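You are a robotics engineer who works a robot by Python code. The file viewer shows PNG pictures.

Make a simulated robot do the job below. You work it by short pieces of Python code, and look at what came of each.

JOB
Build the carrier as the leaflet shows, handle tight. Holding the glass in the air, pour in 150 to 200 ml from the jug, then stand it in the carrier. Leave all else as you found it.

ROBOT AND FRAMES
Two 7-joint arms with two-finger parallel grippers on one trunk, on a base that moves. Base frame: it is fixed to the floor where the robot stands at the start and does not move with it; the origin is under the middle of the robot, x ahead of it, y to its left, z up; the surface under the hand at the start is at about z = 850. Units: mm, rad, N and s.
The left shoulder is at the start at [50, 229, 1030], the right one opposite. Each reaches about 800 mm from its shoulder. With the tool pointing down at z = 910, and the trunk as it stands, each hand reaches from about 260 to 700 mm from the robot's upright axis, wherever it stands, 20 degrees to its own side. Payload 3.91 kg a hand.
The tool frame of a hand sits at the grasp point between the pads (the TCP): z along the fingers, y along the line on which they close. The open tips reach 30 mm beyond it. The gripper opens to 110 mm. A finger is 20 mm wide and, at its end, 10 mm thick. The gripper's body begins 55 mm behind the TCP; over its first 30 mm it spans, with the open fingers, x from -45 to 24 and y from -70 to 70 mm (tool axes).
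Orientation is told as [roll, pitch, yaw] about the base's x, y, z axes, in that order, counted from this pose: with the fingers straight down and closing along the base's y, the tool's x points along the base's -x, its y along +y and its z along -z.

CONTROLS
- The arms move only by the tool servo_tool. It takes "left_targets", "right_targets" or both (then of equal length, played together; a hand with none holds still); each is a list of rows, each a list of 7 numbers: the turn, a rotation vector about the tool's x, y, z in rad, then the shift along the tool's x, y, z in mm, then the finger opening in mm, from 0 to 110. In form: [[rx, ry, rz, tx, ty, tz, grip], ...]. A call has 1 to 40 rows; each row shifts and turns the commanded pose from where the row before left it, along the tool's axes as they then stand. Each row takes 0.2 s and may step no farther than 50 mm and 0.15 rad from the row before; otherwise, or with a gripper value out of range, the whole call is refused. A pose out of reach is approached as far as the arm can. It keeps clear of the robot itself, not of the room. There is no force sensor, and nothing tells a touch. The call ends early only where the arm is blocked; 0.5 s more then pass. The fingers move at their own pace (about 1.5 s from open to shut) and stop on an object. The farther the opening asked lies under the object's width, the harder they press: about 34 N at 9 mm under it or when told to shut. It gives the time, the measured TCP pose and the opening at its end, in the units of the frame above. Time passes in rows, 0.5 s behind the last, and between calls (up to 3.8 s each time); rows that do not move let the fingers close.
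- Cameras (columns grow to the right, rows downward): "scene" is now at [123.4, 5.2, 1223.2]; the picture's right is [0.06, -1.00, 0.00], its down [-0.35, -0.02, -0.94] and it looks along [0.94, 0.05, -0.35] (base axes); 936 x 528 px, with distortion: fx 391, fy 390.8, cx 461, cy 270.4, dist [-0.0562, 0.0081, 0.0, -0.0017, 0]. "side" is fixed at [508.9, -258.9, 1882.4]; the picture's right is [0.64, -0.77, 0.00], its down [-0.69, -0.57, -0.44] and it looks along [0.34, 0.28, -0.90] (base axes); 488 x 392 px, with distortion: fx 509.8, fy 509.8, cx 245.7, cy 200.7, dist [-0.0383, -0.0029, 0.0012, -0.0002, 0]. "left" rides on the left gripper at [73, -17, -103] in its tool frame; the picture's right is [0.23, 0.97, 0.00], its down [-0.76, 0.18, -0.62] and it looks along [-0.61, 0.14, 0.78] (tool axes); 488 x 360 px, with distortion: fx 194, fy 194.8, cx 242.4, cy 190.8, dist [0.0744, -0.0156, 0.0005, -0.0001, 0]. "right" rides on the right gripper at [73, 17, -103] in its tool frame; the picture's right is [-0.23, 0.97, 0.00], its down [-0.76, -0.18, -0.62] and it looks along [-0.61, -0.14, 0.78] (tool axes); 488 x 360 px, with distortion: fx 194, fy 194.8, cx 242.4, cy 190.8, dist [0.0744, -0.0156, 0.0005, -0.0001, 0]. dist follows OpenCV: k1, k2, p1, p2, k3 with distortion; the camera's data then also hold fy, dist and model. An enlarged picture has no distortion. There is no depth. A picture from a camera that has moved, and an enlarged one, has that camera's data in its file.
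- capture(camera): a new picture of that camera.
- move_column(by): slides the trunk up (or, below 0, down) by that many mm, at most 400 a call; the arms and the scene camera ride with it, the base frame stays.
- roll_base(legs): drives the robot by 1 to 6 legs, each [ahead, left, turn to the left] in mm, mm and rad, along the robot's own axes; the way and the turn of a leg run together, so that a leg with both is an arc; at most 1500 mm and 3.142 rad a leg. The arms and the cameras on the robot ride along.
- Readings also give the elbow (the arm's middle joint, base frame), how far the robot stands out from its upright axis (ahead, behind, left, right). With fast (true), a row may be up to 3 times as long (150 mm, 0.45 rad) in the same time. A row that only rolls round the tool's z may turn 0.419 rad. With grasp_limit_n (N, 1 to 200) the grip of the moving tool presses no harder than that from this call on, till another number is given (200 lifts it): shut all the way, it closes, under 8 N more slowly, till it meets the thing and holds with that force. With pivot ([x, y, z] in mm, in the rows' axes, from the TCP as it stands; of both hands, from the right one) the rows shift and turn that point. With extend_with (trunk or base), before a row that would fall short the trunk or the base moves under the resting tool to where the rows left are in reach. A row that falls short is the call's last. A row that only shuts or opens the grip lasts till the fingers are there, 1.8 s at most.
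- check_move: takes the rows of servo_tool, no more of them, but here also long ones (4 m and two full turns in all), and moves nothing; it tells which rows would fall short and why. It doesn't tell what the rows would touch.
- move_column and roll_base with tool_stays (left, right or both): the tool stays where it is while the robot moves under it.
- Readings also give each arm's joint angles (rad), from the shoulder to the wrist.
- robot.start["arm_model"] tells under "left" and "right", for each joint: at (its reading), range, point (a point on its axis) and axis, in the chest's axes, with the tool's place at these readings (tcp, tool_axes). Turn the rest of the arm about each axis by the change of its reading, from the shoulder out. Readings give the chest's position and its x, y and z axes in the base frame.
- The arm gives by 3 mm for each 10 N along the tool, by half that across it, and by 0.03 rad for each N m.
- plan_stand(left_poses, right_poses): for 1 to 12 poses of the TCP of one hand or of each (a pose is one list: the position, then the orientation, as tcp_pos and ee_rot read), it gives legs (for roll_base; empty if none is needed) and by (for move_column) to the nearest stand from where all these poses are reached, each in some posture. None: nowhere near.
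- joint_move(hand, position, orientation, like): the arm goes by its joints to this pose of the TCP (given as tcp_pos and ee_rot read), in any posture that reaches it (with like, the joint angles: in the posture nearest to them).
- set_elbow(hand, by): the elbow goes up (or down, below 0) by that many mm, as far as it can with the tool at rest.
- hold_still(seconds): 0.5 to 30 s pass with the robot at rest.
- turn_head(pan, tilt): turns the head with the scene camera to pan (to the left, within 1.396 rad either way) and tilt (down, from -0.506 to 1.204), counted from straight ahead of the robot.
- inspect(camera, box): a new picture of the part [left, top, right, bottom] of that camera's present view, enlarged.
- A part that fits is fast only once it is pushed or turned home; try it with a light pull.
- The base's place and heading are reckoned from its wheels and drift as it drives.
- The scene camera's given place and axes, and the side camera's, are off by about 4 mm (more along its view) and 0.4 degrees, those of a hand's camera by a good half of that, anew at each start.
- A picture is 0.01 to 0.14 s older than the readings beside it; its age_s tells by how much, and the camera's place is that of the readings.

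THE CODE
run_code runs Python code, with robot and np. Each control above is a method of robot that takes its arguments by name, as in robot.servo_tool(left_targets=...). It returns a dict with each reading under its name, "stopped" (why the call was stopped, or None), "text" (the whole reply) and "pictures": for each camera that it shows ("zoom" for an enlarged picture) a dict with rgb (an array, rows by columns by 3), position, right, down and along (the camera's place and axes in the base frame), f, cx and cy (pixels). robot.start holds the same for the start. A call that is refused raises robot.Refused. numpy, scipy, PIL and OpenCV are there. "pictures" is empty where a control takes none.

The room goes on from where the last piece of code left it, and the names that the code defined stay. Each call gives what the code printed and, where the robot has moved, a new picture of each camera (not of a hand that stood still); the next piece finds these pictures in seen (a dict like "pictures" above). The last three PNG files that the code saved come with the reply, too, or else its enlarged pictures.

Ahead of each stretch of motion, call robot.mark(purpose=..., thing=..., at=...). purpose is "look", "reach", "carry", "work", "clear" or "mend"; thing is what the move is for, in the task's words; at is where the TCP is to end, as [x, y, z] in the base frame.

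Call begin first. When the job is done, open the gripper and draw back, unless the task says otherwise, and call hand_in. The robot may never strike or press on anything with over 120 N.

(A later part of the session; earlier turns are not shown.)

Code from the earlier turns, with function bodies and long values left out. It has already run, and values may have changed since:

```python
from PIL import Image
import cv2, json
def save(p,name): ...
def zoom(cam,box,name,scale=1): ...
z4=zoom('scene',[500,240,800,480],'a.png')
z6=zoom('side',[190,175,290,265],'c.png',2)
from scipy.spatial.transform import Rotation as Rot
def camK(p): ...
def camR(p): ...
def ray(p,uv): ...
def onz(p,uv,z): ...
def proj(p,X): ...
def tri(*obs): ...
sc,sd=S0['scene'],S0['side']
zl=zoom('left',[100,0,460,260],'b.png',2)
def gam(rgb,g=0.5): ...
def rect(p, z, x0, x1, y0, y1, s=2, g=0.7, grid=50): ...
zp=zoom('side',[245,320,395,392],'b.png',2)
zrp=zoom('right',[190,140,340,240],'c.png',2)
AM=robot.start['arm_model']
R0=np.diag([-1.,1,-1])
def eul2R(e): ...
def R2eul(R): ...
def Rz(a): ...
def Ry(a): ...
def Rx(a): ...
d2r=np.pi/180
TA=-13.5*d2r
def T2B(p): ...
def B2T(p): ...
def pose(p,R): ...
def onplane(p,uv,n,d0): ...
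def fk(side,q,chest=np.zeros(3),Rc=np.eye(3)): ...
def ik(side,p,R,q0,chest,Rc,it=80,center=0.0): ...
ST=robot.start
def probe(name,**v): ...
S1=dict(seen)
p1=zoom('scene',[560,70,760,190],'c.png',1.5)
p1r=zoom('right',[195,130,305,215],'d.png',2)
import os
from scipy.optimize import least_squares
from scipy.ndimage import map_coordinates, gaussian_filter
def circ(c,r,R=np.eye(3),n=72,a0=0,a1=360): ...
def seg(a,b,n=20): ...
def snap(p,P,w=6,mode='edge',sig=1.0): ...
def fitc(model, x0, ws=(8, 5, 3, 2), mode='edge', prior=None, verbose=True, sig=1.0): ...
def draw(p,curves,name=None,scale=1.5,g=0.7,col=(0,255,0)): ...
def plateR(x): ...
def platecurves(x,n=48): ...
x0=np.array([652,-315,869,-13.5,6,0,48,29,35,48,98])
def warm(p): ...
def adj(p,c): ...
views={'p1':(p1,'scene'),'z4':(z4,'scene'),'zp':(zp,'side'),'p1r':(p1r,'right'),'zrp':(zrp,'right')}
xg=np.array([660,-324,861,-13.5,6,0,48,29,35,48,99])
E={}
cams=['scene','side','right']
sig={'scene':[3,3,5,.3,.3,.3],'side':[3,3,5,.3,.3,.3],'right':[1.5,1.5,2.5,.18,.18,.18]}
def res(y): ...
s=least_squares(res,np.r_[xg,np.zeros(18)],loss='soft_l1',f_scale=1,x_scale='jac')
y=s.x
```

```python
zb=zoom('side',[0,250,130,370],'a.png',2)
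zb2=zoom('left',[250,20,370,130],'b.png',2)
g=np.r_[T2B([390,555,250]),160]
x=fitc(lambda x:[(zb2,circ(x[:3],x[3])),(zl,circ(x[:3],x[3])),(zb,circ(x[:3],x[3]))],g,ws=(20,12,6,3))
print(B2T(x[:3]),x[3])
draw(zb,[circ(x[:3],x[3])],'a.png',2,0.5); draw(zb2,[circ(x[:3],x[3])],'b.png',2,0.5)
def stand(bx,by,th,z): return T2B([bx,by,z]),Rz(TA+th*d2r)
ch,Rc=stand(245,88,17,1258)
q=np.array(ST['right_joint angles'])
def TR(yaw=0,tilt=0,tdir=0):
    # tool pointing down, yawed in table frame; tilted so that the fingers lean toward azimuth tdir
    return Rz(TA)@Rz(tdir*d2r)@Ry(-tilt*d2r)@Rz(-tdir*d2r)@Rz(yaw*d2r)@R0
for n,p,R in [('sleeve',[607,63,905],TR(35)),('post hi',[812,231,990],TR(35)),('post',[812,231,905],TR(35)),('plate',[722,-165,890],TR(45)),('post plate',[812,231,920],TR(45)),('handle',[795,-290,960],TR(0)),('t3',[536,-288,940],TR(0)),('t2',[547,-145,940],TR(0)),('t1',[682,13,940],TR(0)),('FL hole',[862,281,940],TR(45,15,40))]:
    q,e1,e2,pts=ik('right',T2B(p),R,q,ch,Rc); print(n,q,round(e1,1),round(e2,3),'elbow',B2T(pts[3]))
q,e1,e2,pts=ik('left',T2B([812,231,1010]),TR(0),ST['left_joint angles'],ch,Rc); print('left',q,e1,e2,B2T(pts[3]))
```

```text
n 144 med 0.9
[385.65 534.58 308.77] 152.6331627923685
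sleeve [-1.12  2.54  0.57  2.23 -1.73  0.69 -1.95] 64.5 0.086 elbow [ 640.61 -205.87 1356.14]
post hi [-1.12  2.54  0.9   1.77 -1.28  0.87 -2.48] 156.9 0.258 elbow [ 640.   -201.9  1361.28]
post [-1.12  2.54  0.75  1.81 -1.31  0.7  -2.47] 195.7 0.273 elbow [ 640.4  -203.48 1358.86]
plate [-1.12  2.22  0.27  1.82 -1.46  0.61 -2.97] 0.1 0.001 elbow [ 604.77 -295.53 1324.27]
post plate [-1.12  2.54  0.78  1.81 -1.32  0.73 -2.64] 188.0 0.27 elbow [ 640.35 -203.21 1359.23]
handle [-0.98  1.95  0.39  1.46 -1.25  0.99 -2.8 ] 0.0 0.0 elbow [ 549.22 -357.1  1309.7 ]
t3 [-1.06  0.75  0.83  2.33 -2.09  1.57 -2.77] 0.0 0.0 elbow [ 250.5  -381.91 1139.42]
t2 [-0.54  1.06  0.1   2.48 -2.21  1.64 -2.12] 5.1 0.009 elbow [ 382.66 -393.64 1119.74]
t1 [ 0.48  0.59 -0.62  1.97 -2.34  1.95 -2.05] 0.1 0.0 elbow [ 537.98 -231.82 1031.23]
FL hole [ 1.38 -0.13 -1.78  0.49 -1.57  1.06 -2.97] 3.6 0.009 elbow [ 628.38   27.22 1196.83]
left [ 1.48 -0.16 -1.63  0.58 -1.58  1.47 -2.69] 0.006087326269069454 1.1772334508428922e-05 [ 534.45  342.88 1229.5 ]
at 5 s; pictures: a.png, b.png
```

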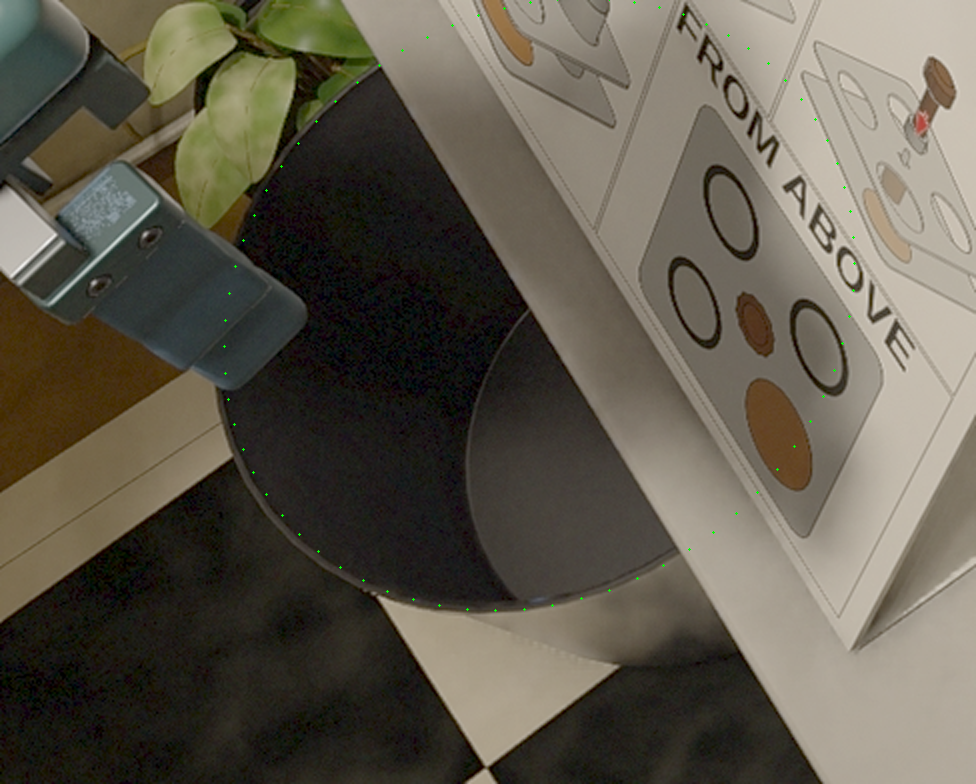

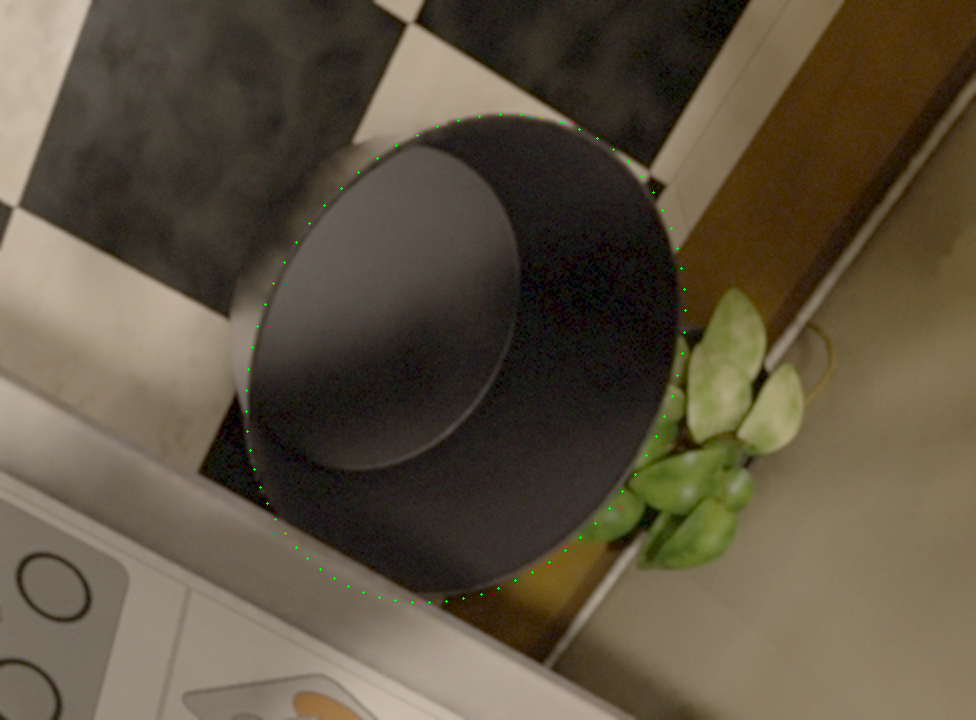

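```python
robot.mark(purpose='reach',thing='sleeve (drive up to the table)',at=[672,-258,1275])
r=robot.roll_base(legs=[[255,10,0.063]]); print(r['text'])
r=robot.turn_head(pan=-0.12,tilt=0.78); print(r['text'])
```

```text
clock: 7.1
left_tcp_pos: [709.6, 157.9, 1280.2]
left_ee_rot: [0.0, 0.0, 0.062]
left_grip_width: 109.7
left_joint angles: [1.939, 0.463, -1.419, 1.454, -1.264, 1.913, -2.07]
left_elbow: [545.6, 388.7, 1366.4]
right_tcp_pos: [670.8, -260.6, 1274.3]
right_ee_rot: [0.0, -0.001, 0.059]
right_grip_width: 110.0
right_joint angles: [-0.332, 2.332, 0.574, 1.778, -0.852, 1.532, -2.599]
right_elbow: [414.9, -420.0, 1461.0]
trunk travel left (down, up): [-479.0, 24.0]
robot x, y, heading: [253.4, 18.0, 0.058]
stands out: [514.0, 295.0, 416.0, 521.0]
chest position: [250.7, 18.2, 1258.1]
chest axes: [[0.9982, 0.0594, -0.0006], [-0.0594, 0.9982, 0.0], [0.0006, 0.0001, 1.0]]
head pan, tilt: [0.002, 1.098]
clock: 8.3
left_tcp_pos: [709.5, 158.1, 1280.5]
left_ee_rot: [0.0, 0.0, 0.062]
left_grip_width: 109.7
left_joint angles: [1.939, 0.463, -1.419, 1.454, -1.264, 1.913, -2.07]
left_elbow: [545.5, 383.8, 1363.0]
right_tcp_pos: [670.7, -260.6, 1274.6]
right_ee_rot: [0.0, -0.001, 0.059]
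right_grip_width: 110.0
right_joint angles: [-0.332, 2.332, 0.574, 1.778, -0.852, 1.532, -2.599]
right_elbow: [414.9, -420.0, 1461.0]
trunk travel left (down, up): [-479.0, 24.0]
robot x, y, heading: [253.8, 18.0, 0.058]
stands out: [513.0, 295.0, 416.0, 521.0]
chest position: [250.6, 18.2, 1258.2]
chest axes: [[0.9982, 0.0594, 0.0], [-0.0594, 0.9982, 0.0], [0.0, 0.0, 1.0]]
head pan, tilt: [-0.12, 0.78]
at 8 s; pictures: scene, right, left, side
```

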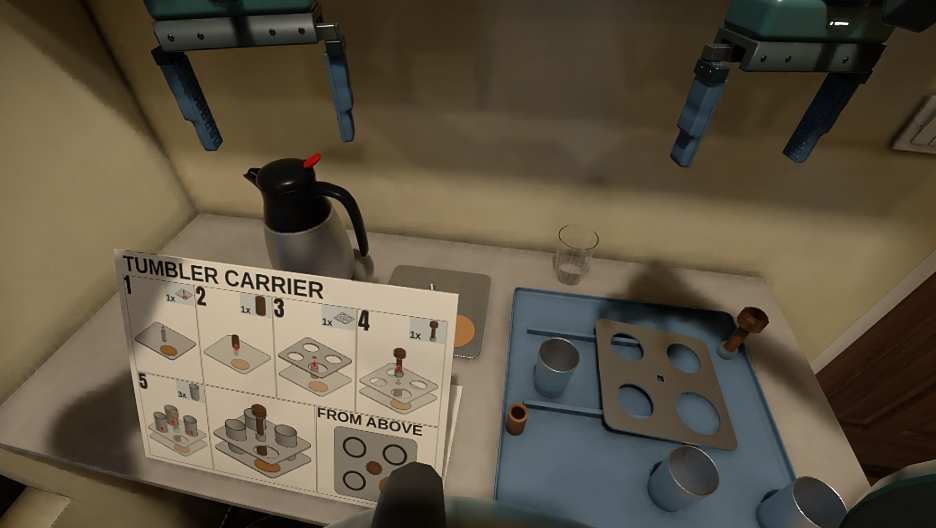

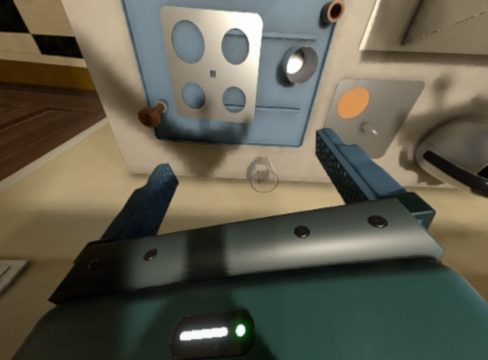

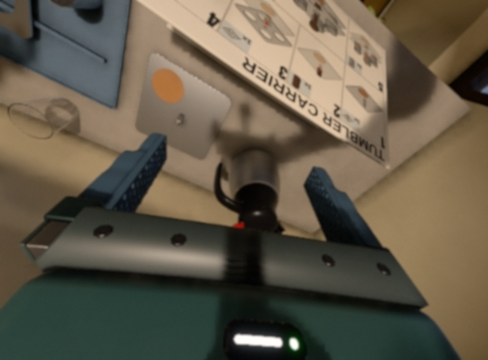

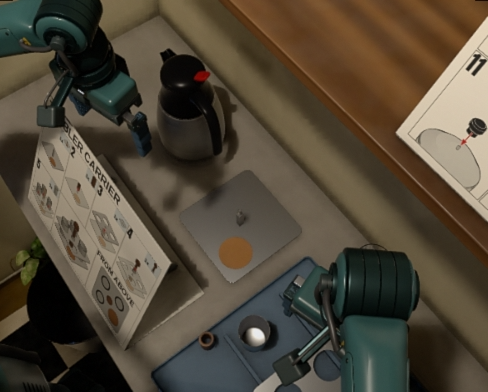

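```python
S2=dict(seen)
j2=zoom('scene',[230,140,400,290],'a.png',1.5); Image.fromarray(gam(j2['rgb'],0.5)).resize((1404,789),Image.LANCZOS).save('a.png')
j2l=zoom('left',[200,140,300,240],'b.png',2); Image.fromarray(gam(j2l['rgb'],0.5)).resize((976,720),Image.LANCZOS).save('b.png')
b2r=zoom('right',[320,70,430,165],'c.png',2)
```

```text
at 8 s; pictures: a.png, b.png, c.png
```

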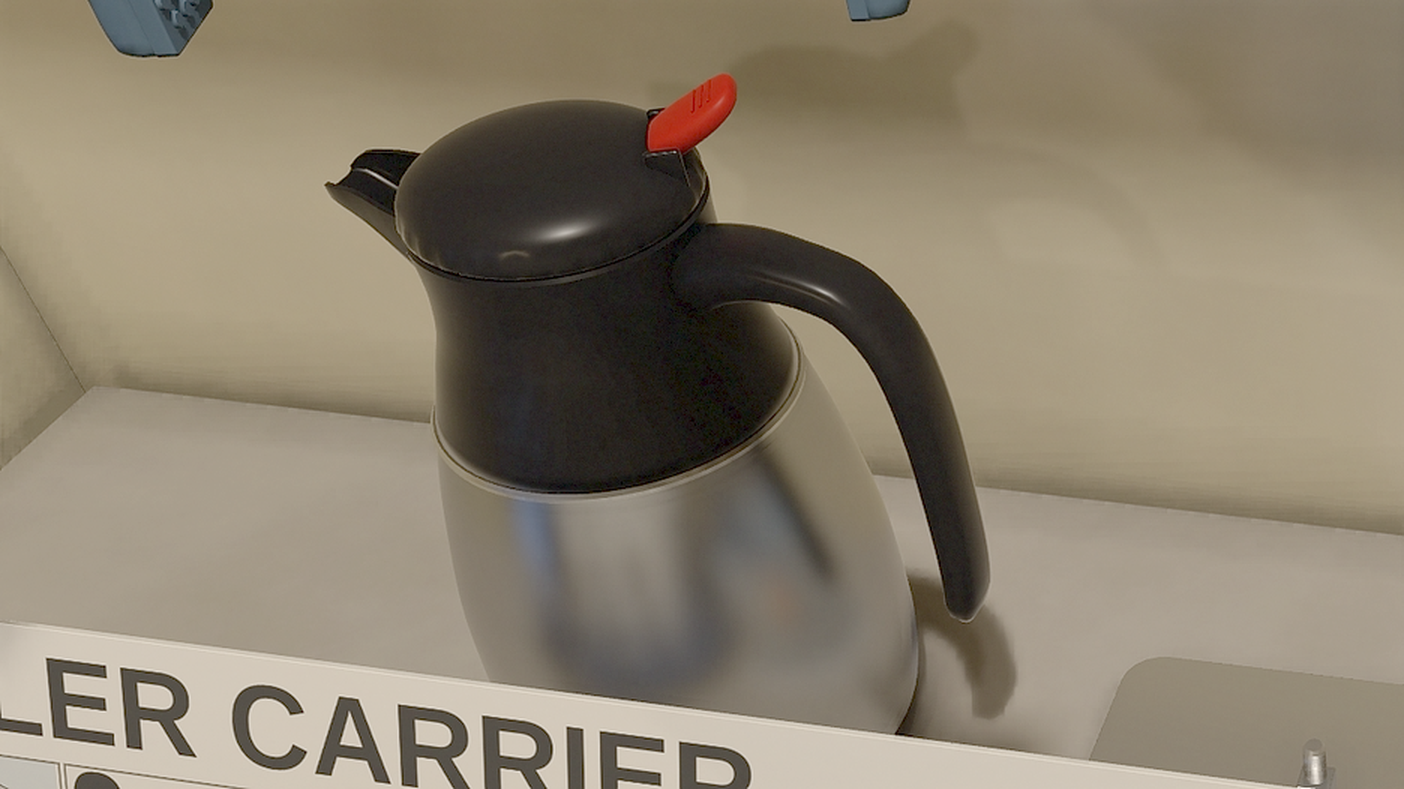

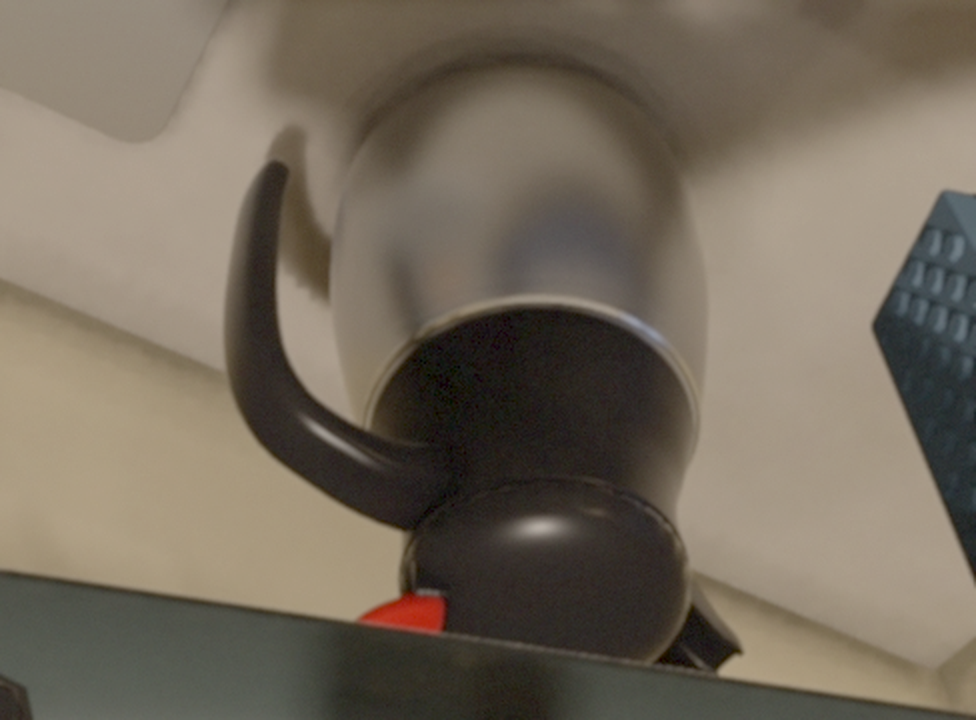

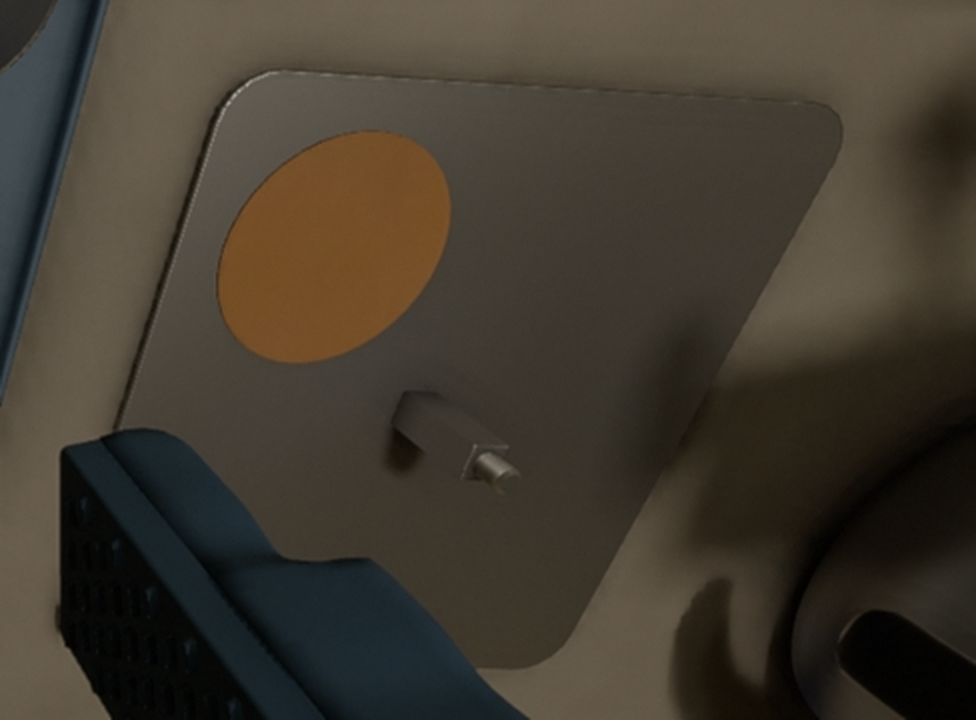

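```python
def zq(cam,box):
    return robot.inspect(camera=cam,box=[int(b) for b in box])['pictures']['zoom']
p2=zq('scene',[570,305,770,460]); p2r=zq('right',[145,0,280,130]); b2l=zq('left',[125,45,245,165]); b2=zq('scene',[370,255,530,365]); b2s=zq('side',[170,160,310,290])
s2=zq('scene',[460,330,616,440]); s2r=zq('right',[270,0,370,90]); s2s=zq('side',[190,300,280,364])
def show(p,name,scale=1.5,g=0.7): Image.fromarray(cv2.resize(gam(p['rgb'],g),None,fx=scale,fy=scale,interpolation=cv2.INTER_CUBIC)).save(name)
def tile(ims,name):
    h=max(i.shape[0] for i in ims); Image.fromarray(np.hstack([np.pad(i,((0,h-i.shape[0]),(0,0),(0,0))) for i in ims])).save(name)
def basecurves(x,n=48):
    # x: cx,cy,z,yaw,h,r,L
    R=Rz(x[3]*d2r); c=np.array(x[:3]); C=[circ(c+R@[-x[4],-x[4],0.5],x[5],R,n)]
    for k in range(4):
        Rk=R@Rz(k*np.pi/2); C.append(seg(c+Rk@[x[6],-80,0],c+Rk@[x[6],80,0],16))
    return C
xb=np.array([844,35,852,-13.2,49.5,35,101])
tile([draw(b2r,basecurves(xb),scale=1.5),draw(b2l,basecurves(xb),scale=1.5)],'a.png')
tile([draw(b2,basecurves(xb),scale=1),draw(b2s,basecurves(xb),scale=1.4)],'b.png')
tile([draw(s2,[],scale=1),draw(s2r,[],scale=1),draw(s2s,[],scale=1)],'c.png')
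```

```text
at 8 s; pictures: a.png, b.png, c.png
```

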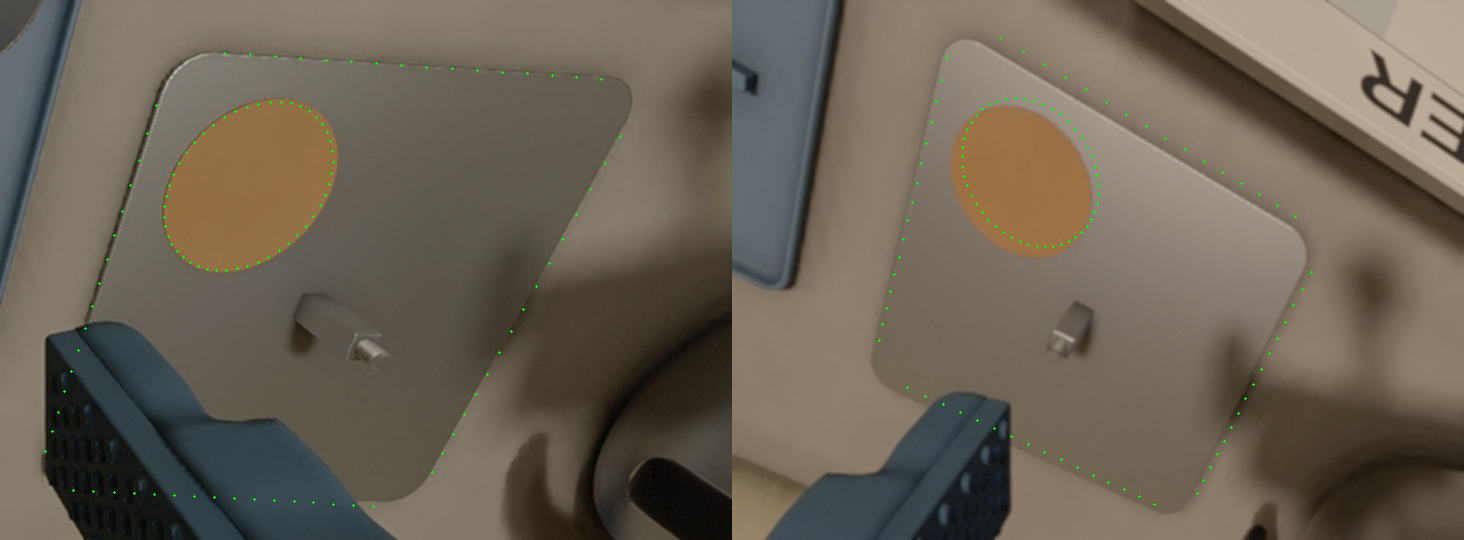

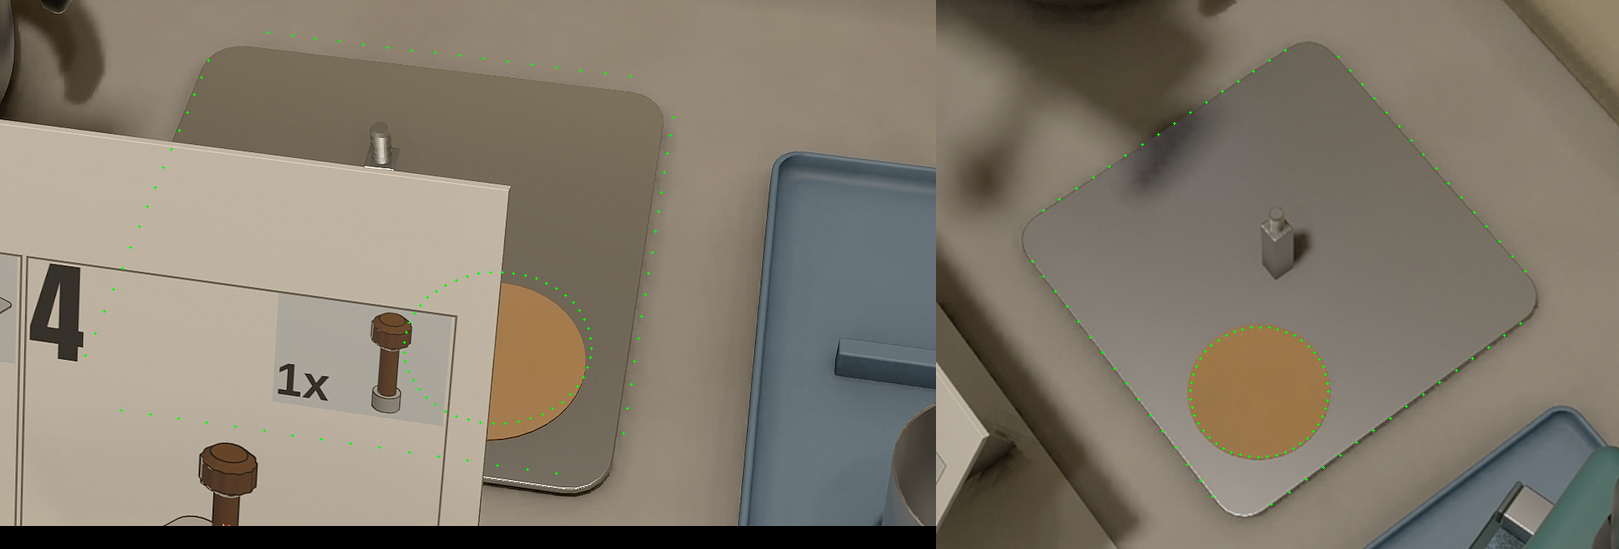

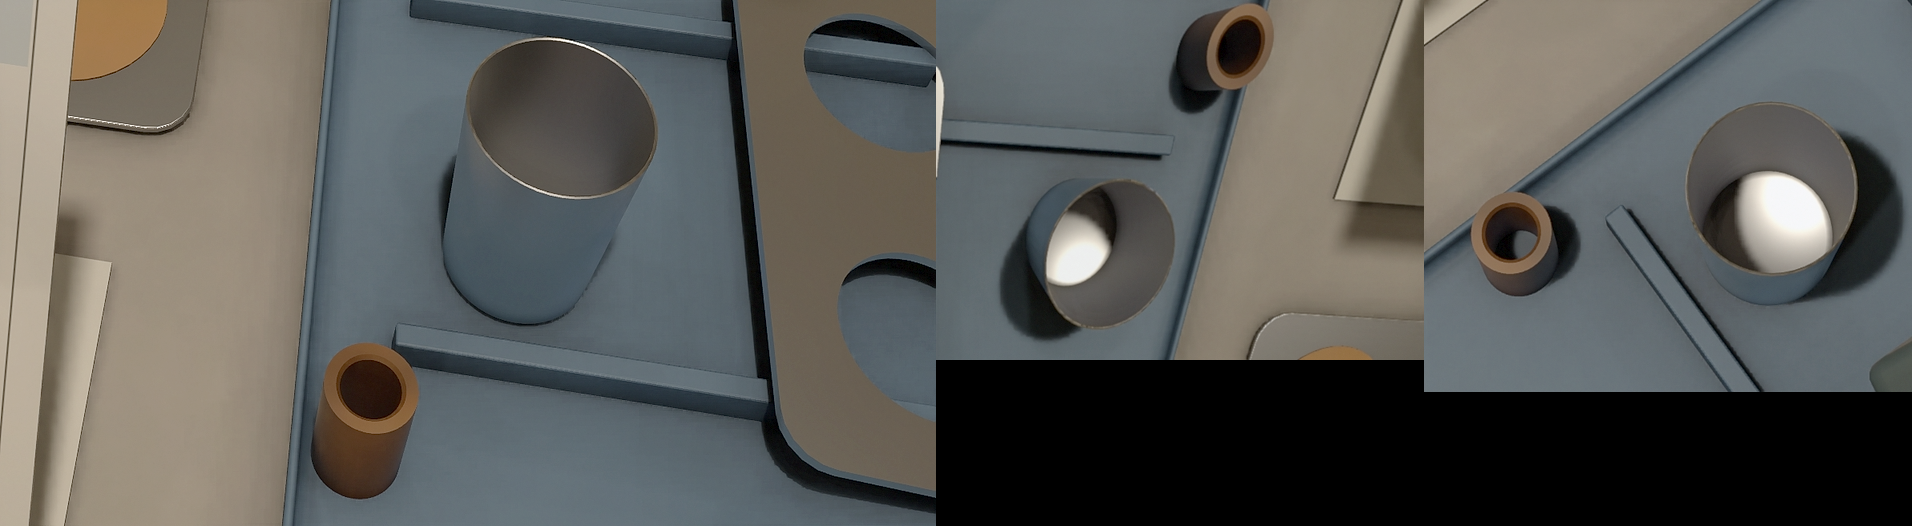

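```python
PAR={}; PRI={}; OBS=[]
def par(n,v,s,mu=None): PAR[n]=np.array(v,float); PRI[n]=(np.array(v if mu is None else mu,float),np.array(s,float)*np.ones(len(v)))
for c in ['scene','side']: par(c,np.zeros(6),[3,3,5,.3,.3,.3])
for c in ['left','right']: par(c,np.zeros(6),[1.7,1.7,3,.2,.2,.2])
par('odo0',np.zeros(3),[4,4,.3])   # start frame -> working frame
def cor(p,cam,shot=None,odo=None,P=PAR):
    c=P[cam]+(P[shot] if shot else 0)
    q=adj(p,c)
    if odo:
        o=P[odo]; R=Rz(o[2]*d2r); piv=np.array([700,0,0.])
        q['position']=R@(q['position']-piv)+piv+[o[0],o[1],0]
        for k in('right','down','along'): q[k]=R@q[k]
    return q
def addobs(p,cam,shot,odo,fn,T,wt=0.5):
    if shot and shot not in PAR: par(shot,np.zeros(6),[.4,.4,.4,.06,.06,.06])
    OBS.append(({k:v for k,v in p.items() if isinstance(k,str) and k!='rgb'},cam,shot,odo,fn,T,wt))
def addpt(p,cam,shot,odo,fn,uv,wt=1.0):
    uv=np.array(uv,float)
    addobs(p,cam,shot,odo,lambda P:[np.array([fn(P),fn(P)])],[(np.array([uv,uv]),np.eye(2),np.array([True,True]))],wt)
def solve(show=(),obs=None):
    obs=OBS if obs is None else obs
    names=list(PAR); idx=np.cumsum([0]+[len(PAR[n]) for n in names])
    def un(y): return {n:y[idx[i]:idx[i+1]] for i,n in enumerate(names)}
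    def res(y):
        P=un(y); o=[]
        for p,cam,shot,odo,fn,T,wt in obs:
            q=cor(p,cam,shot,odo,P); C=fn(P)
            uv=proj(q,np.vstack(C)); t0=np.vstack([t[0] for t in T]); t1=np.vstack([t[1] for t in T]); ok=np.concatenate([t[2] for t in T])
            e=((uv-t0)*t1).sum(1)[ok]; o.append(wt*np.sign(e)*np.sqrt(0.5*np.log1p(e*e/0.5)))
        for n in names: o.append((P[n]-PRI[n][0])/PRI[n][1])
        return np.concatenate(o)
    def res0(y):
        P=un(y); o=[]
        for p,cam,shot,odo,fn,T,wt in obs:
            q=cor(p,cam,shot,odo,P); C=fn(P)
            uv=proj(q,np.vstack(C)); t0=np.vstack([t[0] for t in T]); t1=np.vstack([t[1] for t in T]); ok=np.concatenate([t[2] for t in T])
            o.append(wt*((uv-t0)*t1).sum(1)[ok])
        for n in names: o.append((P[n]-PRI[n][0])/PRI[n][1])
        return np.concatenate(o)
    s=least_squares(res0,np.concatenate([PAR[n] for n in names]),x_scale='jac',max_nfev=6)
    s=least_squares(res,s.x,x_scale='jac',max_nfev=15)
    sdv=un(np.sqrt(np.diag(np.linalg.inv(s.jac.T@s.jac))))
    PAR.update(un(s.x)); print('cost',round(s.cost,1),'n',len(s.fun))
    for n in show: print(n,PAR[n],'+-',sdv[n])
par('plate',y[:11],[30,30,30,5,5,5,3,3,3,3,3]); par('base',xb,[30,30,30,5,3,3,3])
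fpl=lambda P:platecurves(P['plate']); fba=lambda P:basecurves(P['base'])
def getT(pw,curves,g,sg,ws=(14,8,4,2),mode='edge',mask=None):
    g=np.array(g,float)
    x=fitc(lambda x:[(pw,c) for c in curves(x)],g,ws=ws,prior=lambda x:(x-g)/np.array(sg),mode=mode)
    T=[snap(pw,c,2,mode) for c in curves(x)]
    if mask: T=[(t[0],t[1],t[2]&mask(t[0])) for t in T]
    return x,T
for k,(p,cam),shot in [('p1',views['p1'],'sc1'),('zp',views['zp'],None),('p1r',views['p1r'],'r1')]: addobs(p,cam,shot,'odo0',fpl,E[k])
x,T=getT(warm(z4),platecurves,[649,-315.6,869.3,-12.8,6.8,.3,48.4,28.4,34,48.4,98.8],[20,20,2,3,3,3,.3,.3,.3,.3,.3],ws=(4,2)); addobs(z4,'scene','sc0','odo0',fpl,T,0.3)
ims=[]
for p,cam,shot,g in [(p2,'scene','sc2',[652,-321,864]),(p2r,'right','r2',[661,-324,863])]:
    x,T=getT(warm(p),platecurves,np.r_[g,y[3:11]],[20,20,2,3,3,3,1,1,1,1,1]); print(x); addobs(p,cam,shot,None,fpl,T); ims.append(draw(p,platecurves(x),scale=1))
tile(ims,'a.png'); ims=[]
for p,cam,shot,odo,g,mask in [(b2r,'right','r2',None,[844,35],lambda u:(u[:,1]<205)|(u[:,0]>280)),(b2l,'left','l2',None,[849,30],lambda u:(u[:,1]<255)|(u[:,0]>200)),(b2s,'side',None,'odo0',[844,35],None),(b2,'scene','sc2',None,[834,38],lambda u:(u[:,1]<115)|(u[:,0]>515))]:
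    x,T=getT(p,basecurves,np.r_[g,xb[2:]],[20,20,2,3,1,1,1],mask=mask,ws=(10,5,3,2)); print(x); addobs(p,cam,shot,odo,fba,T); ims.append(draw(p,basecurves(x),scale=1))
tile(ims[:3],'b.png'); tile(ims[3:],'c.png')
solve(['scene','side','left','right','odo0','plate','base'])
```

```text
n 246 med 0.21
n 266 med 0.24
[ 655.28 -321.9   863.4   -12.86    6.9     0.37   49.09   28.93   34.52   49.09  100.18]
n 265 med 0.26
[ 659.93 -326.61  862.9   -13.06    7.31    0.62   49.55   28.42   34.38   49.5   101.8 ]
n 102 med 0.24
[843.31  35.25 851.7  -13.16  49.18  36.37 100.3 ]
n 109 med 0.21
[849.2   30.65 851.95 -12.79  49.13  36.25 100.98]
n 118 med 0.12
[843.96  35.57 851.99 -12.97  49.67  36.37 100.75]
n 71 med 0.16
[836.69  38.03 851.8  -12.82  48.28  35.83  99.63]
cost 40.7 n 1776
scene [ 0.81 -2.41  0.28  0.38  0.26 -0.06] +- [1.87 1.74 1.63 0.13 0.15 0.11]
side [ 0.56 -0.53  4.94  0.04  0.01 -0.08] +- [2.55 2.58 2.39 0.15 0.16 0.14]
left [ 1.28 -0.85 -1.48  0.11  0.1   0.18] +- [1.51 1.49 1.95 0.16 0.17 0.17]
right [-0.51  0.33 -1.62 -0.26 -0.04  0.09] +- [1.43 1.33 1.38 0.12 0.13 0.12]
odo0 [-0.39 -1.06 -0.08] +- [1.59 0.84 0.11]
plate [ 660.28 -326.22  868.74  -12.98    6.76   -0.02   49.1    28.74   34.4    49.03  100.28] +- [1.51 1.91 3.   0.14 0.17 0.15 0.26 0.16 0.2  0.27 0.52]
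base [844.04  33.59 855.76 -13.02  48.96  36.03 100.06] +- [2.11 1.69 3.39 0.16 0.31 0.23 0.53]
at 8 s; pictures: a.png, b.png, c.png
```

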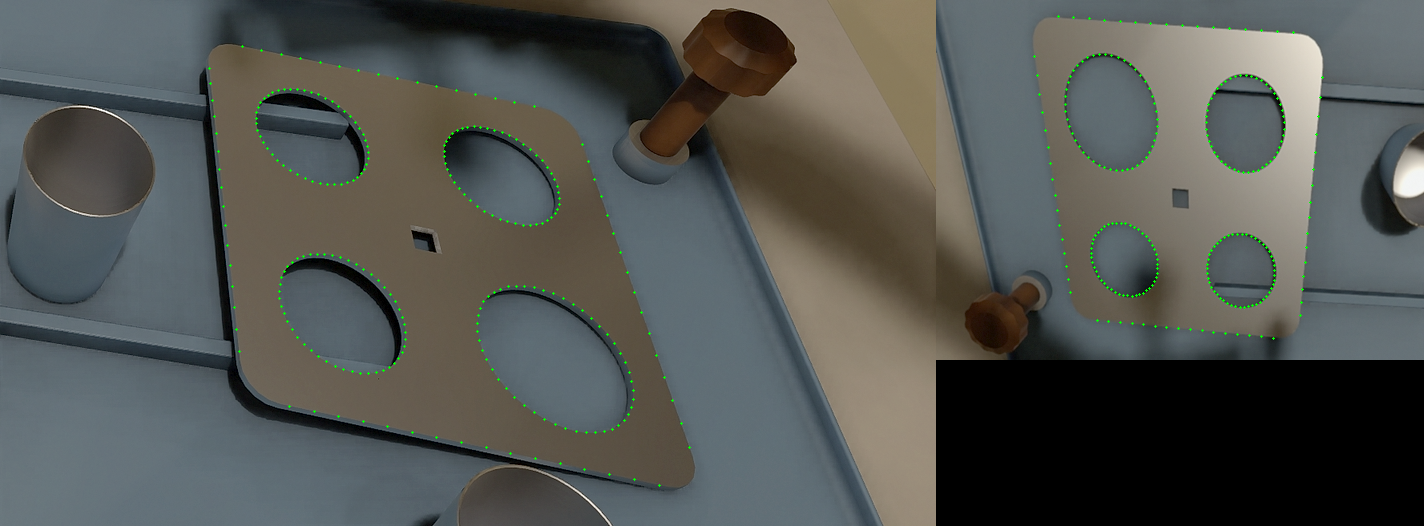

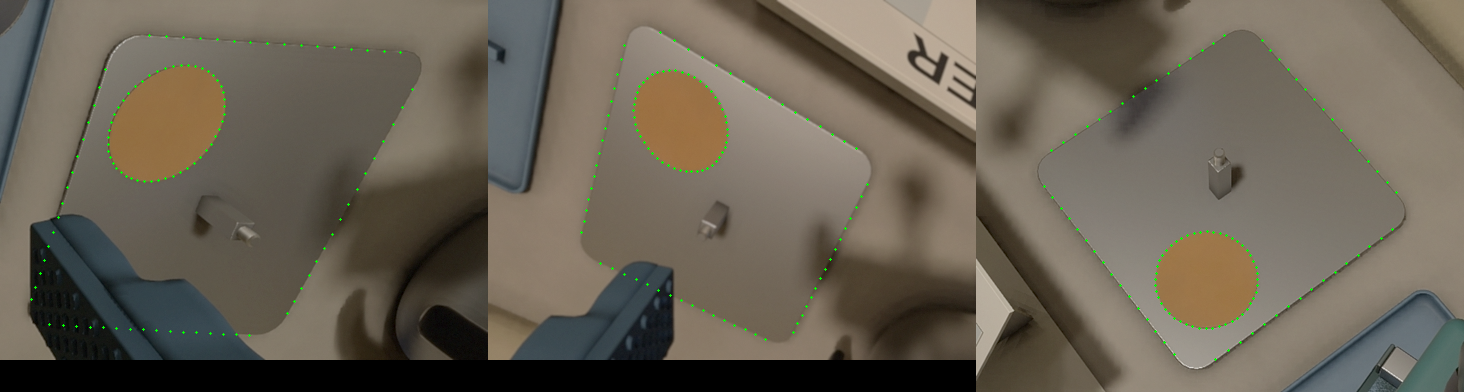

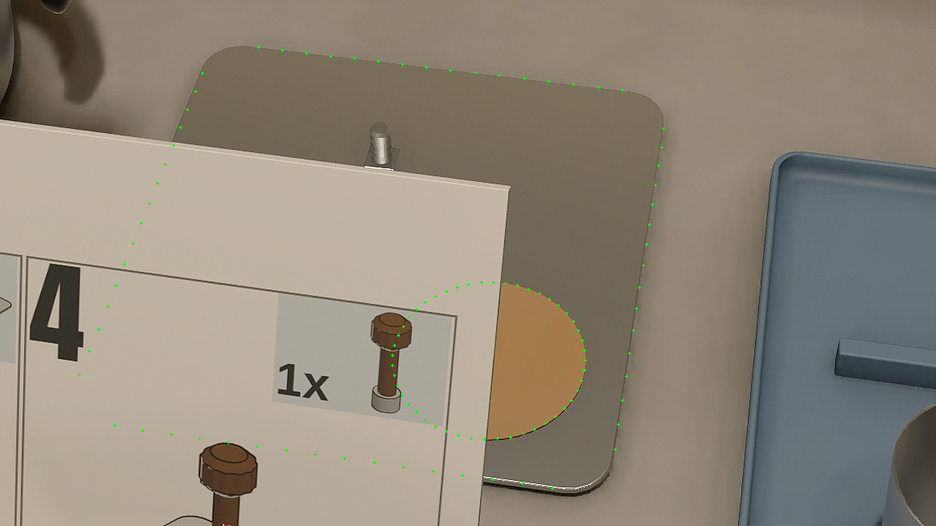

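```python
PRI['plate'][0][10]=100; PRI['plate'][1][10]=0.15; PRI['base'][0][6]=100; PRI['base'][1][6]=0.15; PRI['base'][0][2]=854; PRI['base'][1][2]=2
solve(['scene','side','left','right','odo0','plate','base'])
TA=-13.0*d2r; xt=T2B([1,0,0]); yt=T2B([0,1,0])
cs2=cor(s2,'scene','sc2'); cs2r=cor(s2r,'right','r2'); cs2s=cor(s2s,'side',None,'odo0')
X,e=tri((cs2,(372,388)),(cs2r,(1240-936,46)),(cs2s,(1512-1424,233))); print(X,e)
xs=fitc(lambda x:[(p,circ(x[:3],x[3])) for p in (cs2,cs2r,cs2s)],np.r_[X,14],ws=(5,3,2)); print('sleeve top',xs,B2T(xs[:3]))
X,e=tri((cs2,(562,118)),(cs2r,(1110-936,253)),(cs2s,(1772-1424,188))); print(X,e)
xt1=fitc(lambda x:[(p,circ(x[:3],x[3])) for p in (cs2,cs2r,cs2s)],np.r_[X,27],ws=(5,3,2)); print('tumbler top',xt1,B2T(xt1[:3]))
cv=[circ(xs[:3],xs[3]),circ([xs[0],xs[1],853],xs[3]),circ(xs[:3],8.5),circ(xt1[:3],xt1[3]),circ([xt1[0],xt1[1],853],25)]
tile([draw(cs2,cv,scale=1),draw(cs2r,cv,scale=1),draw(cs2s,cv,scale=1)],'a.png')
cb2r=cor(b2r,'right','r2'); cb2l=cor(b2l,'left','l2'); cb2=cor(b2,'scene','sc2'); cz6=cor(z6,'side',None,'odo0')
print('stud top',tri((cb2r,(506/2,482/2)),(cb2,(379,128)),(cz6,(485/2,309/2))))
print('shoulder corner FR',tri((cb2r,(473/2,446/2)),(cz6,(484/2,366/2))))
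print('shoulder corners', onz(cz6,np.array([(455,337),(484,366),(519,341)])/2,905), 'foot',onz(cz6,np.array([(457,414),(485,447),(521,419)])/2,854))
csc=cor(S2['scene'],'scene','sc2'); csd=cor(sd,'side',None,'odo0'); csc1=cor(S1['scene'],'scene','sc1','odo0')
for n,a,b in [('leaf TR',(459,294),(174,264)),('leaf TL',(114,249),(49,93))]:
    X,e=tri((csc,a),(csd,b)); print(n,B2T(X),e)
print('leaf feet',B2T(onz(csd,(124,349),851)),B2T(onz(csd,(203,294),851)))
```

```text
cost 41.2 n 1776
scene [ 1.17 -2.4   0.77  0.35  0.25 -0.08] +- [1.8  1.62 1.43 0.12 0.15 0.11]
side [ 0.37 -0.23  5.92  0.02  0.   -0.04] +- [2.53 2.54 1.59 0.14 0.15 0.14]
left [ 1.22 -0.99 -1.28  0.13  0.1   0.18] +- [1.46 1.46 1.82 0.16 0.16 0.17]
right [-0.37 -0.02 -1.12 -0.25 -0.05  0.09] +- [1.35 1.29 1.26 0.12 0.12 0.11]
odo0 [ 0.08 -1.08 -0.07] +- [1.02 0.84 0.11]
plate [ 660.04 -325.94  869.09  -12.97    6.72   -0.01   49.     28.69   34.34   48.96  100.06] +- [1.47 1.53 1.32 0.14 0.16 0.14 0.1  0.07 0.11 0.13 0.13]
base [843.85  33.44 855.41 -13.03  48.92  36.03  99.99] +- [1.6  1.59 1.32 0.16 0.19 0.14 0.13]
[605.55 -82.93 900.21] [0.7278452996911907, 0.594793124343964, 0.5193338053835846]
n 172 med 0.2
sleeve top [605.97 -82.56 900.26  14.03] [609.01  55.87 900.26]
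[ 667.77 -147.58  942.17] [0.7633836903759349, 0.9333792416605647, 1.0998548119724993]
n 139 med 0.42
tumbler top [ 668.67 -147.34  942.14   28.02] [684.68   6.85 942.14]
stud top (array([844.35,  33.7 , 919.56]), [0.21092299746774584, 0.332674729815315, 0.18186722307243108])
shoulder corner FR (array([837.01,  28.3 , 906.17]), [0.12178674037924583, 0.1217867403790052])
shoulder corners [[838.92  38.87 905.  ]
 [837.52  28.59 905.  ]
 [847.94  26.33 905.  ]] foot [[840.18  40.38 854.  ]
 [837.78  29.18 854.  ]
 [849.4   27.12 854.  ]]
leaf TR [ 625.14  140.79 1109.55] [0.7261914759789744, 0.7261914759790153]
leaf TL [ 623.79  563.07 1112.65] [1.9675047798663745, 1.9675047798662866]
leaf feet [471.42 146.91 851.  ] [659.48 143.2  851.  ]
at 8 s; pictures: a.png
```

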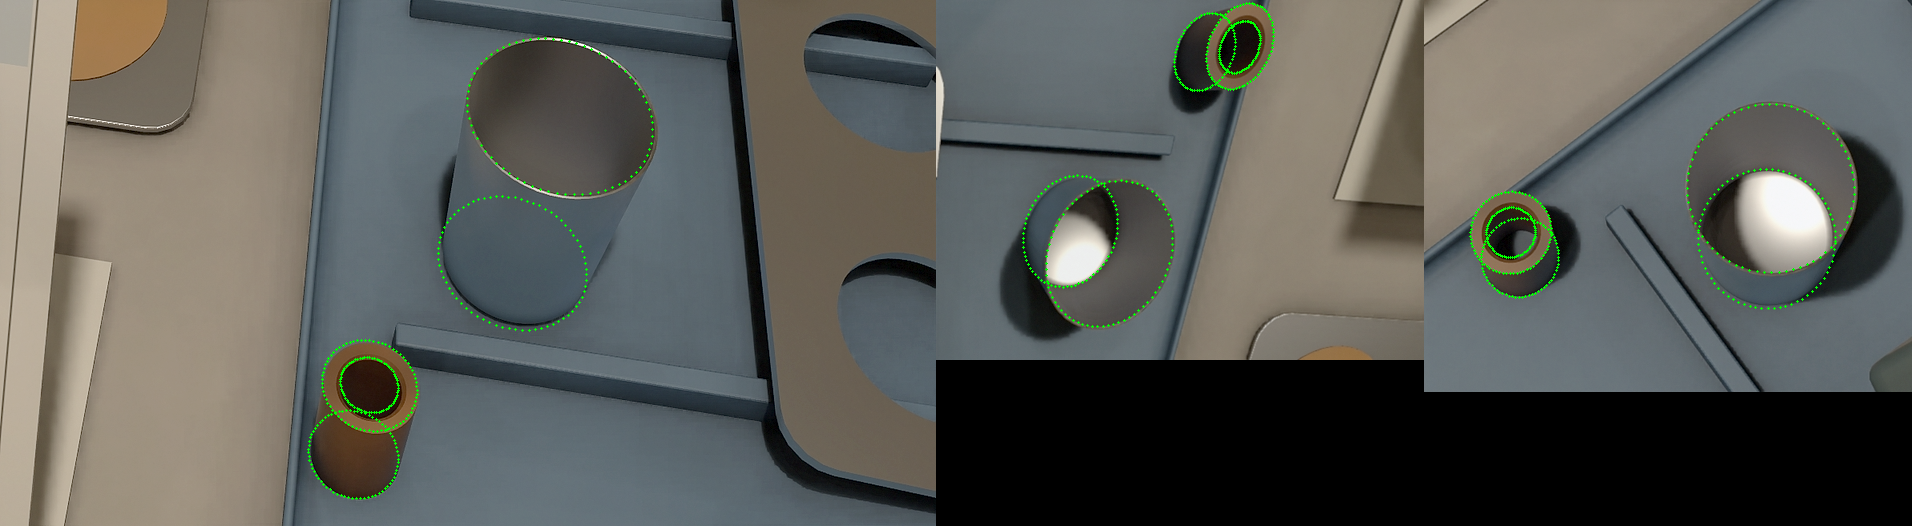

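```python
LAST=r
def chest(r=None):
    r=r or LAST; return np.array(r['chest position']),np.array(r['chest axes']).T
def sols(side,p,R,ch=None,Rc=None,n=60,seed=0):
    if ch is None: ch,Rc=chest()
    rs=np.random.RandomState(seed); rg=np.array(AM[side]['range']); out=[]
    for i in range(n):
        q,e1,e2,pts=ik(side,np.array(p,float),R,rs.uniform(rg[:,0],rg[:,1]),ch,Rc,it=50)
        if e1<1 and e2<0.01: out.append((q,pts,min((q-rg[:,0]).min(),(rg[:,1]-q).min())))
    return out
print(chest())
for n,p,R in [('sleeve',[609,56,905],TR(0)),('post',[814.7,222.4,925],TR(-45)),('plate',[716,-169,892],TR(-45)),('handle',[790,-290,960],TR(-45))]:
    print(n)
    for q,pts,m in sorted(sols('right',T2B(p),R,n=50),key=lambda s:s[0][0])[::2]:
        if m>0.1: print('  ',q,B2T(pts[3]).round(),round(m,2))
```

```text
(array([ 250.6,   18.2, 1258.2]), array([[ 1.  , -0.06,  0.  ],
       [ 0.06,  1.  ,  0.  ],
       [ 0.  ,  0.  ,  1.  ]]))
sleeve
   [ 0.45  0.48 -0.85  2.03  0.69 -1.91  1.3 ] [ 519. -218. 1011.] 0.1
   [ 0.71  0.62 -1.16  2.03  0.9  -1.71  1.49] [ 570. -241. 1064.] 0.29
   [ 1.65  0.51 -2.24  2.03 -1.81  0.98 -1.29] [ 658. -186. 1267.] 0.32
   [ 1.71  0.46 -2.32  2.03 -1.78  0.9  -1.27] [ 660. -172. 1284.] 0.25
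post
   [ 1.1  -0.2  -0.69  0.53 -2.62  1.56 -1.57] [ 597.   16. 1135.] 0.21
   [ 1.11 -0.19 -0.73  0.53  0.57 -1.56  1.59] [ 598.   15. 1136.] 0.21
   [ 1.12 -0.17 -0.81  0.53 -2.49  1.54 -1.54] [ 601.   12. 1139.] 0.23
   [ 1.19 -0.12 -1.13  0.53  0.97 -1.48  1.67] [ 613.    3. 1154.] 0.28
   [ 1.31 -0.1  -1.56  0.53  1.41 -1.36  1.71] [ 623.   -0. 1180.] 0.31
   [ 1.51 -0.18 -2.38  0.53 -0.87  1.15 -1.49] [ 622.   20. 1226.] 0.19
plate
   [ 0.22  0.95 -0.39  1.82 -2.18  1.61 -1.64] [ 479. -353. 1081.] 0.39
   [ 0.76  1.22 -1.17  1.82  1.22 -1.28  1.67] [ 521. -379. 1174.] 0.69
   [ 1.76  1.12 -2.41  1.82  1.47 -0.9   1.77] [ 571. -352. 1271.] 0.15
handle
   [-1.05  1.96  0.48  1.48 -1.29  1.01 -1.96] [ 545. -371. 1305.] 0.1
   [ 0.36  1.01 -0.16  1.48  1.02 -1.75  1.08] [ 501. -359. 1108.] 0.26
   [ 0.42  1.12 -0.34  1.48  1.15 -1.64  1.13] [ 502. -375. 1137.] 0.36
   [ 0.66  1.27 -0.77  1.48  1.34 -1.47  1.19] [ 508. -390. 1184.] 0.53
   [ 1.03 -0.07  1.25  1.48 -1.   -1.76 -0.19] [ 611.  -53. 1104.] 0.24
   [ 1.26 -0.11  1.53  1.48 -1.26 -1.55 -0.3 ] [ 632.  -34. 1163.] 0.29
   [ 1.36 -0.11  1.66  1.48  1.77  1.45  2.82] [ 640.  -33. 1192.] 0.18
   [1.71 0.   2.1  1.48 1.36 1.07 2.82] [ 654.  -62. 1291.] 0.18
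   [1.78 0.05 2.19 1.48 1.26 0.99 2.85] [ 654.  -75. 1310.] 0.15
   [1.8  0.07 2.22 1.48 1.22 0.96 2.86] [ 653.  -81. 1318.] 0.14
at 8 s; pictures: none, as the robot has not moved
```

```python
from scipy.spatial.transform import Slerp
from scipy.interpolate import PchipInterpolator
CMD={}
def meas(side,r=None):
    r=r or LAST; return np.array(r[side+'_tcp_pos'],float),eul2R(r[side+'_ee_rot'])
def sync(side,grip=None):
    p,R=meas(side); CMD[side]=[p,R,CMD[side][2] if grip is None else grip]
sync('left',110); sync('right',110)
def poses2rows(start,ps):
    p,R=start[:2]; rows=[]
    for q,Q,g in ps:
        rows.append([float(v) for v in np.r_[Rot.from_matrix(R.T@Q).as_rotvec(),R.T@(q-p),g]]); p,R=q,Q
    return rows
def path(start,wps,v=40,w=0.12,n=None,ease=True,blend=True):
    # wps: (pos,R,grip); smooth path through them, returns sampled poses
    W=[start]+[[np.array(a[0],float),a[1],a[2]] for a in wps]
    P=np.array([a[0] for a in W]); RR=Rot.from_matrix([a[1] for a in W]); G=np.array([a[2] for a in W],float)
    d=np.maximum(np.linalg.norm(np.diff(P,axis=0),axis=1)/v,(RR[:-1].inv()*RR[1:]).magnitude()/w); d=np.maximum(d,0.05)
    t=np.r_[0,np.cumsum(d)]; T=t[-1]
    fp=PchipInterpolator(t,P) if blend and len(W)>2 else (lambda s: np.array([np.interp(s,t,P[:,i]) for i in range(3)]).T)
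    N=n or int(np.ceil(T+(1.5 if ease else 0)))
    while True:
        u=np.ones(N)
        if ease and N>=3:
            k=np.arange(N); u=np.minimum(1,np.minimum((k+1)/2.2,(N-k)/2.6))
        s=np.clip(np.cumsum(u)/u.sum()*T,0,T)
        ps=list(zip(fp(s),Slerp(t,RR)(s).as_matrix(),np.interp(s,t,G)))
        rows=np.array(poses2rows(start,ps))
        if np.linalg.norm(rows[:,3:6],axis=1).max()<49.5 and np.linalg.norm(rows[:,:3],axis=1).max()<0.148: return ps
        N+=1
def report(r,sides):
    if r.get('stopped'): print('STOPPED',r['stopped'])
    for s in sides:
        p,R=meas(s,r); c=CMD[s]
        print(s,'t',r['clock'],'T',B2T(p),'err',B2T(p-c[0]),'rot err(deg)',B2T(Rot.from_matrix(R@c[1].T).as_rotvec())/d2r,'grip',r[s+'_grip_width'],'\n  q',np.array(r[s+'_joint angles']),'elbow',B2T(r[s+'_elbow']).round(),'chest',np.array(r['chest position']))
def play(left=None,right=None,quiet=False,**kw):
    global LAST
    seqs={k:v for k,v in dict(left=left,right=right).items() if v}
    N=max(len(v) for v in seqs.values())
    for k in seqs: seqs[k]=list(seqs[k])+[seqs[k][-1]]*(N-len(seqs[k]))
    for i in range(0,N,40):
        a={k+'_targets':poses2rows(CMD[k],v[i:i+40]) for k,v in seqs.items()}
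        LAST=robot.servo_tool(**a,**kw)
        for k,v in seqs.items(): e=v[i:i+40][-1]; CMD[k]=[np.array(e[0]),e[1],e[2]]
        if LAST.get('stopped'): print(LAST['text']); break
    if not quiet: report(LAST,seqs)
    return LAST
def chk(side,wps):
    r=robot.check_move(**{side+'_targets':poses2rows(CMD[side],[(np.array(a[0],float),a[1],a[2]) for a in wps])}); print(r['text'])
SL=np.array([606.2,-82.8,900.])
chk('right',[(T2B([625,30,1080]),TR(0),50),(SL+[0,0,60],TR(0),50),(SL+[0,0,5],TR(0),50),(SL+[0,0,110],TR(0),50),(T2B([740,70,1010]),TR(-20),50),(T2B([814.7,222.4,990]),TR(-45),50),(T2B([814.7,222.4,910]),TR(-45),50)])
```

```text
right hand would fall short: row 2, 3, 4, 5, 6, 7 (row 2: joint 1, 2 at its end (1 is at the shoulder); short by 48.0 mm and 0.0 rad; another posture of the arm reaches the last pose; with extend_with the robot looks for a place from which the rows are in reach)
at 8 s; pictures: scene, side
```

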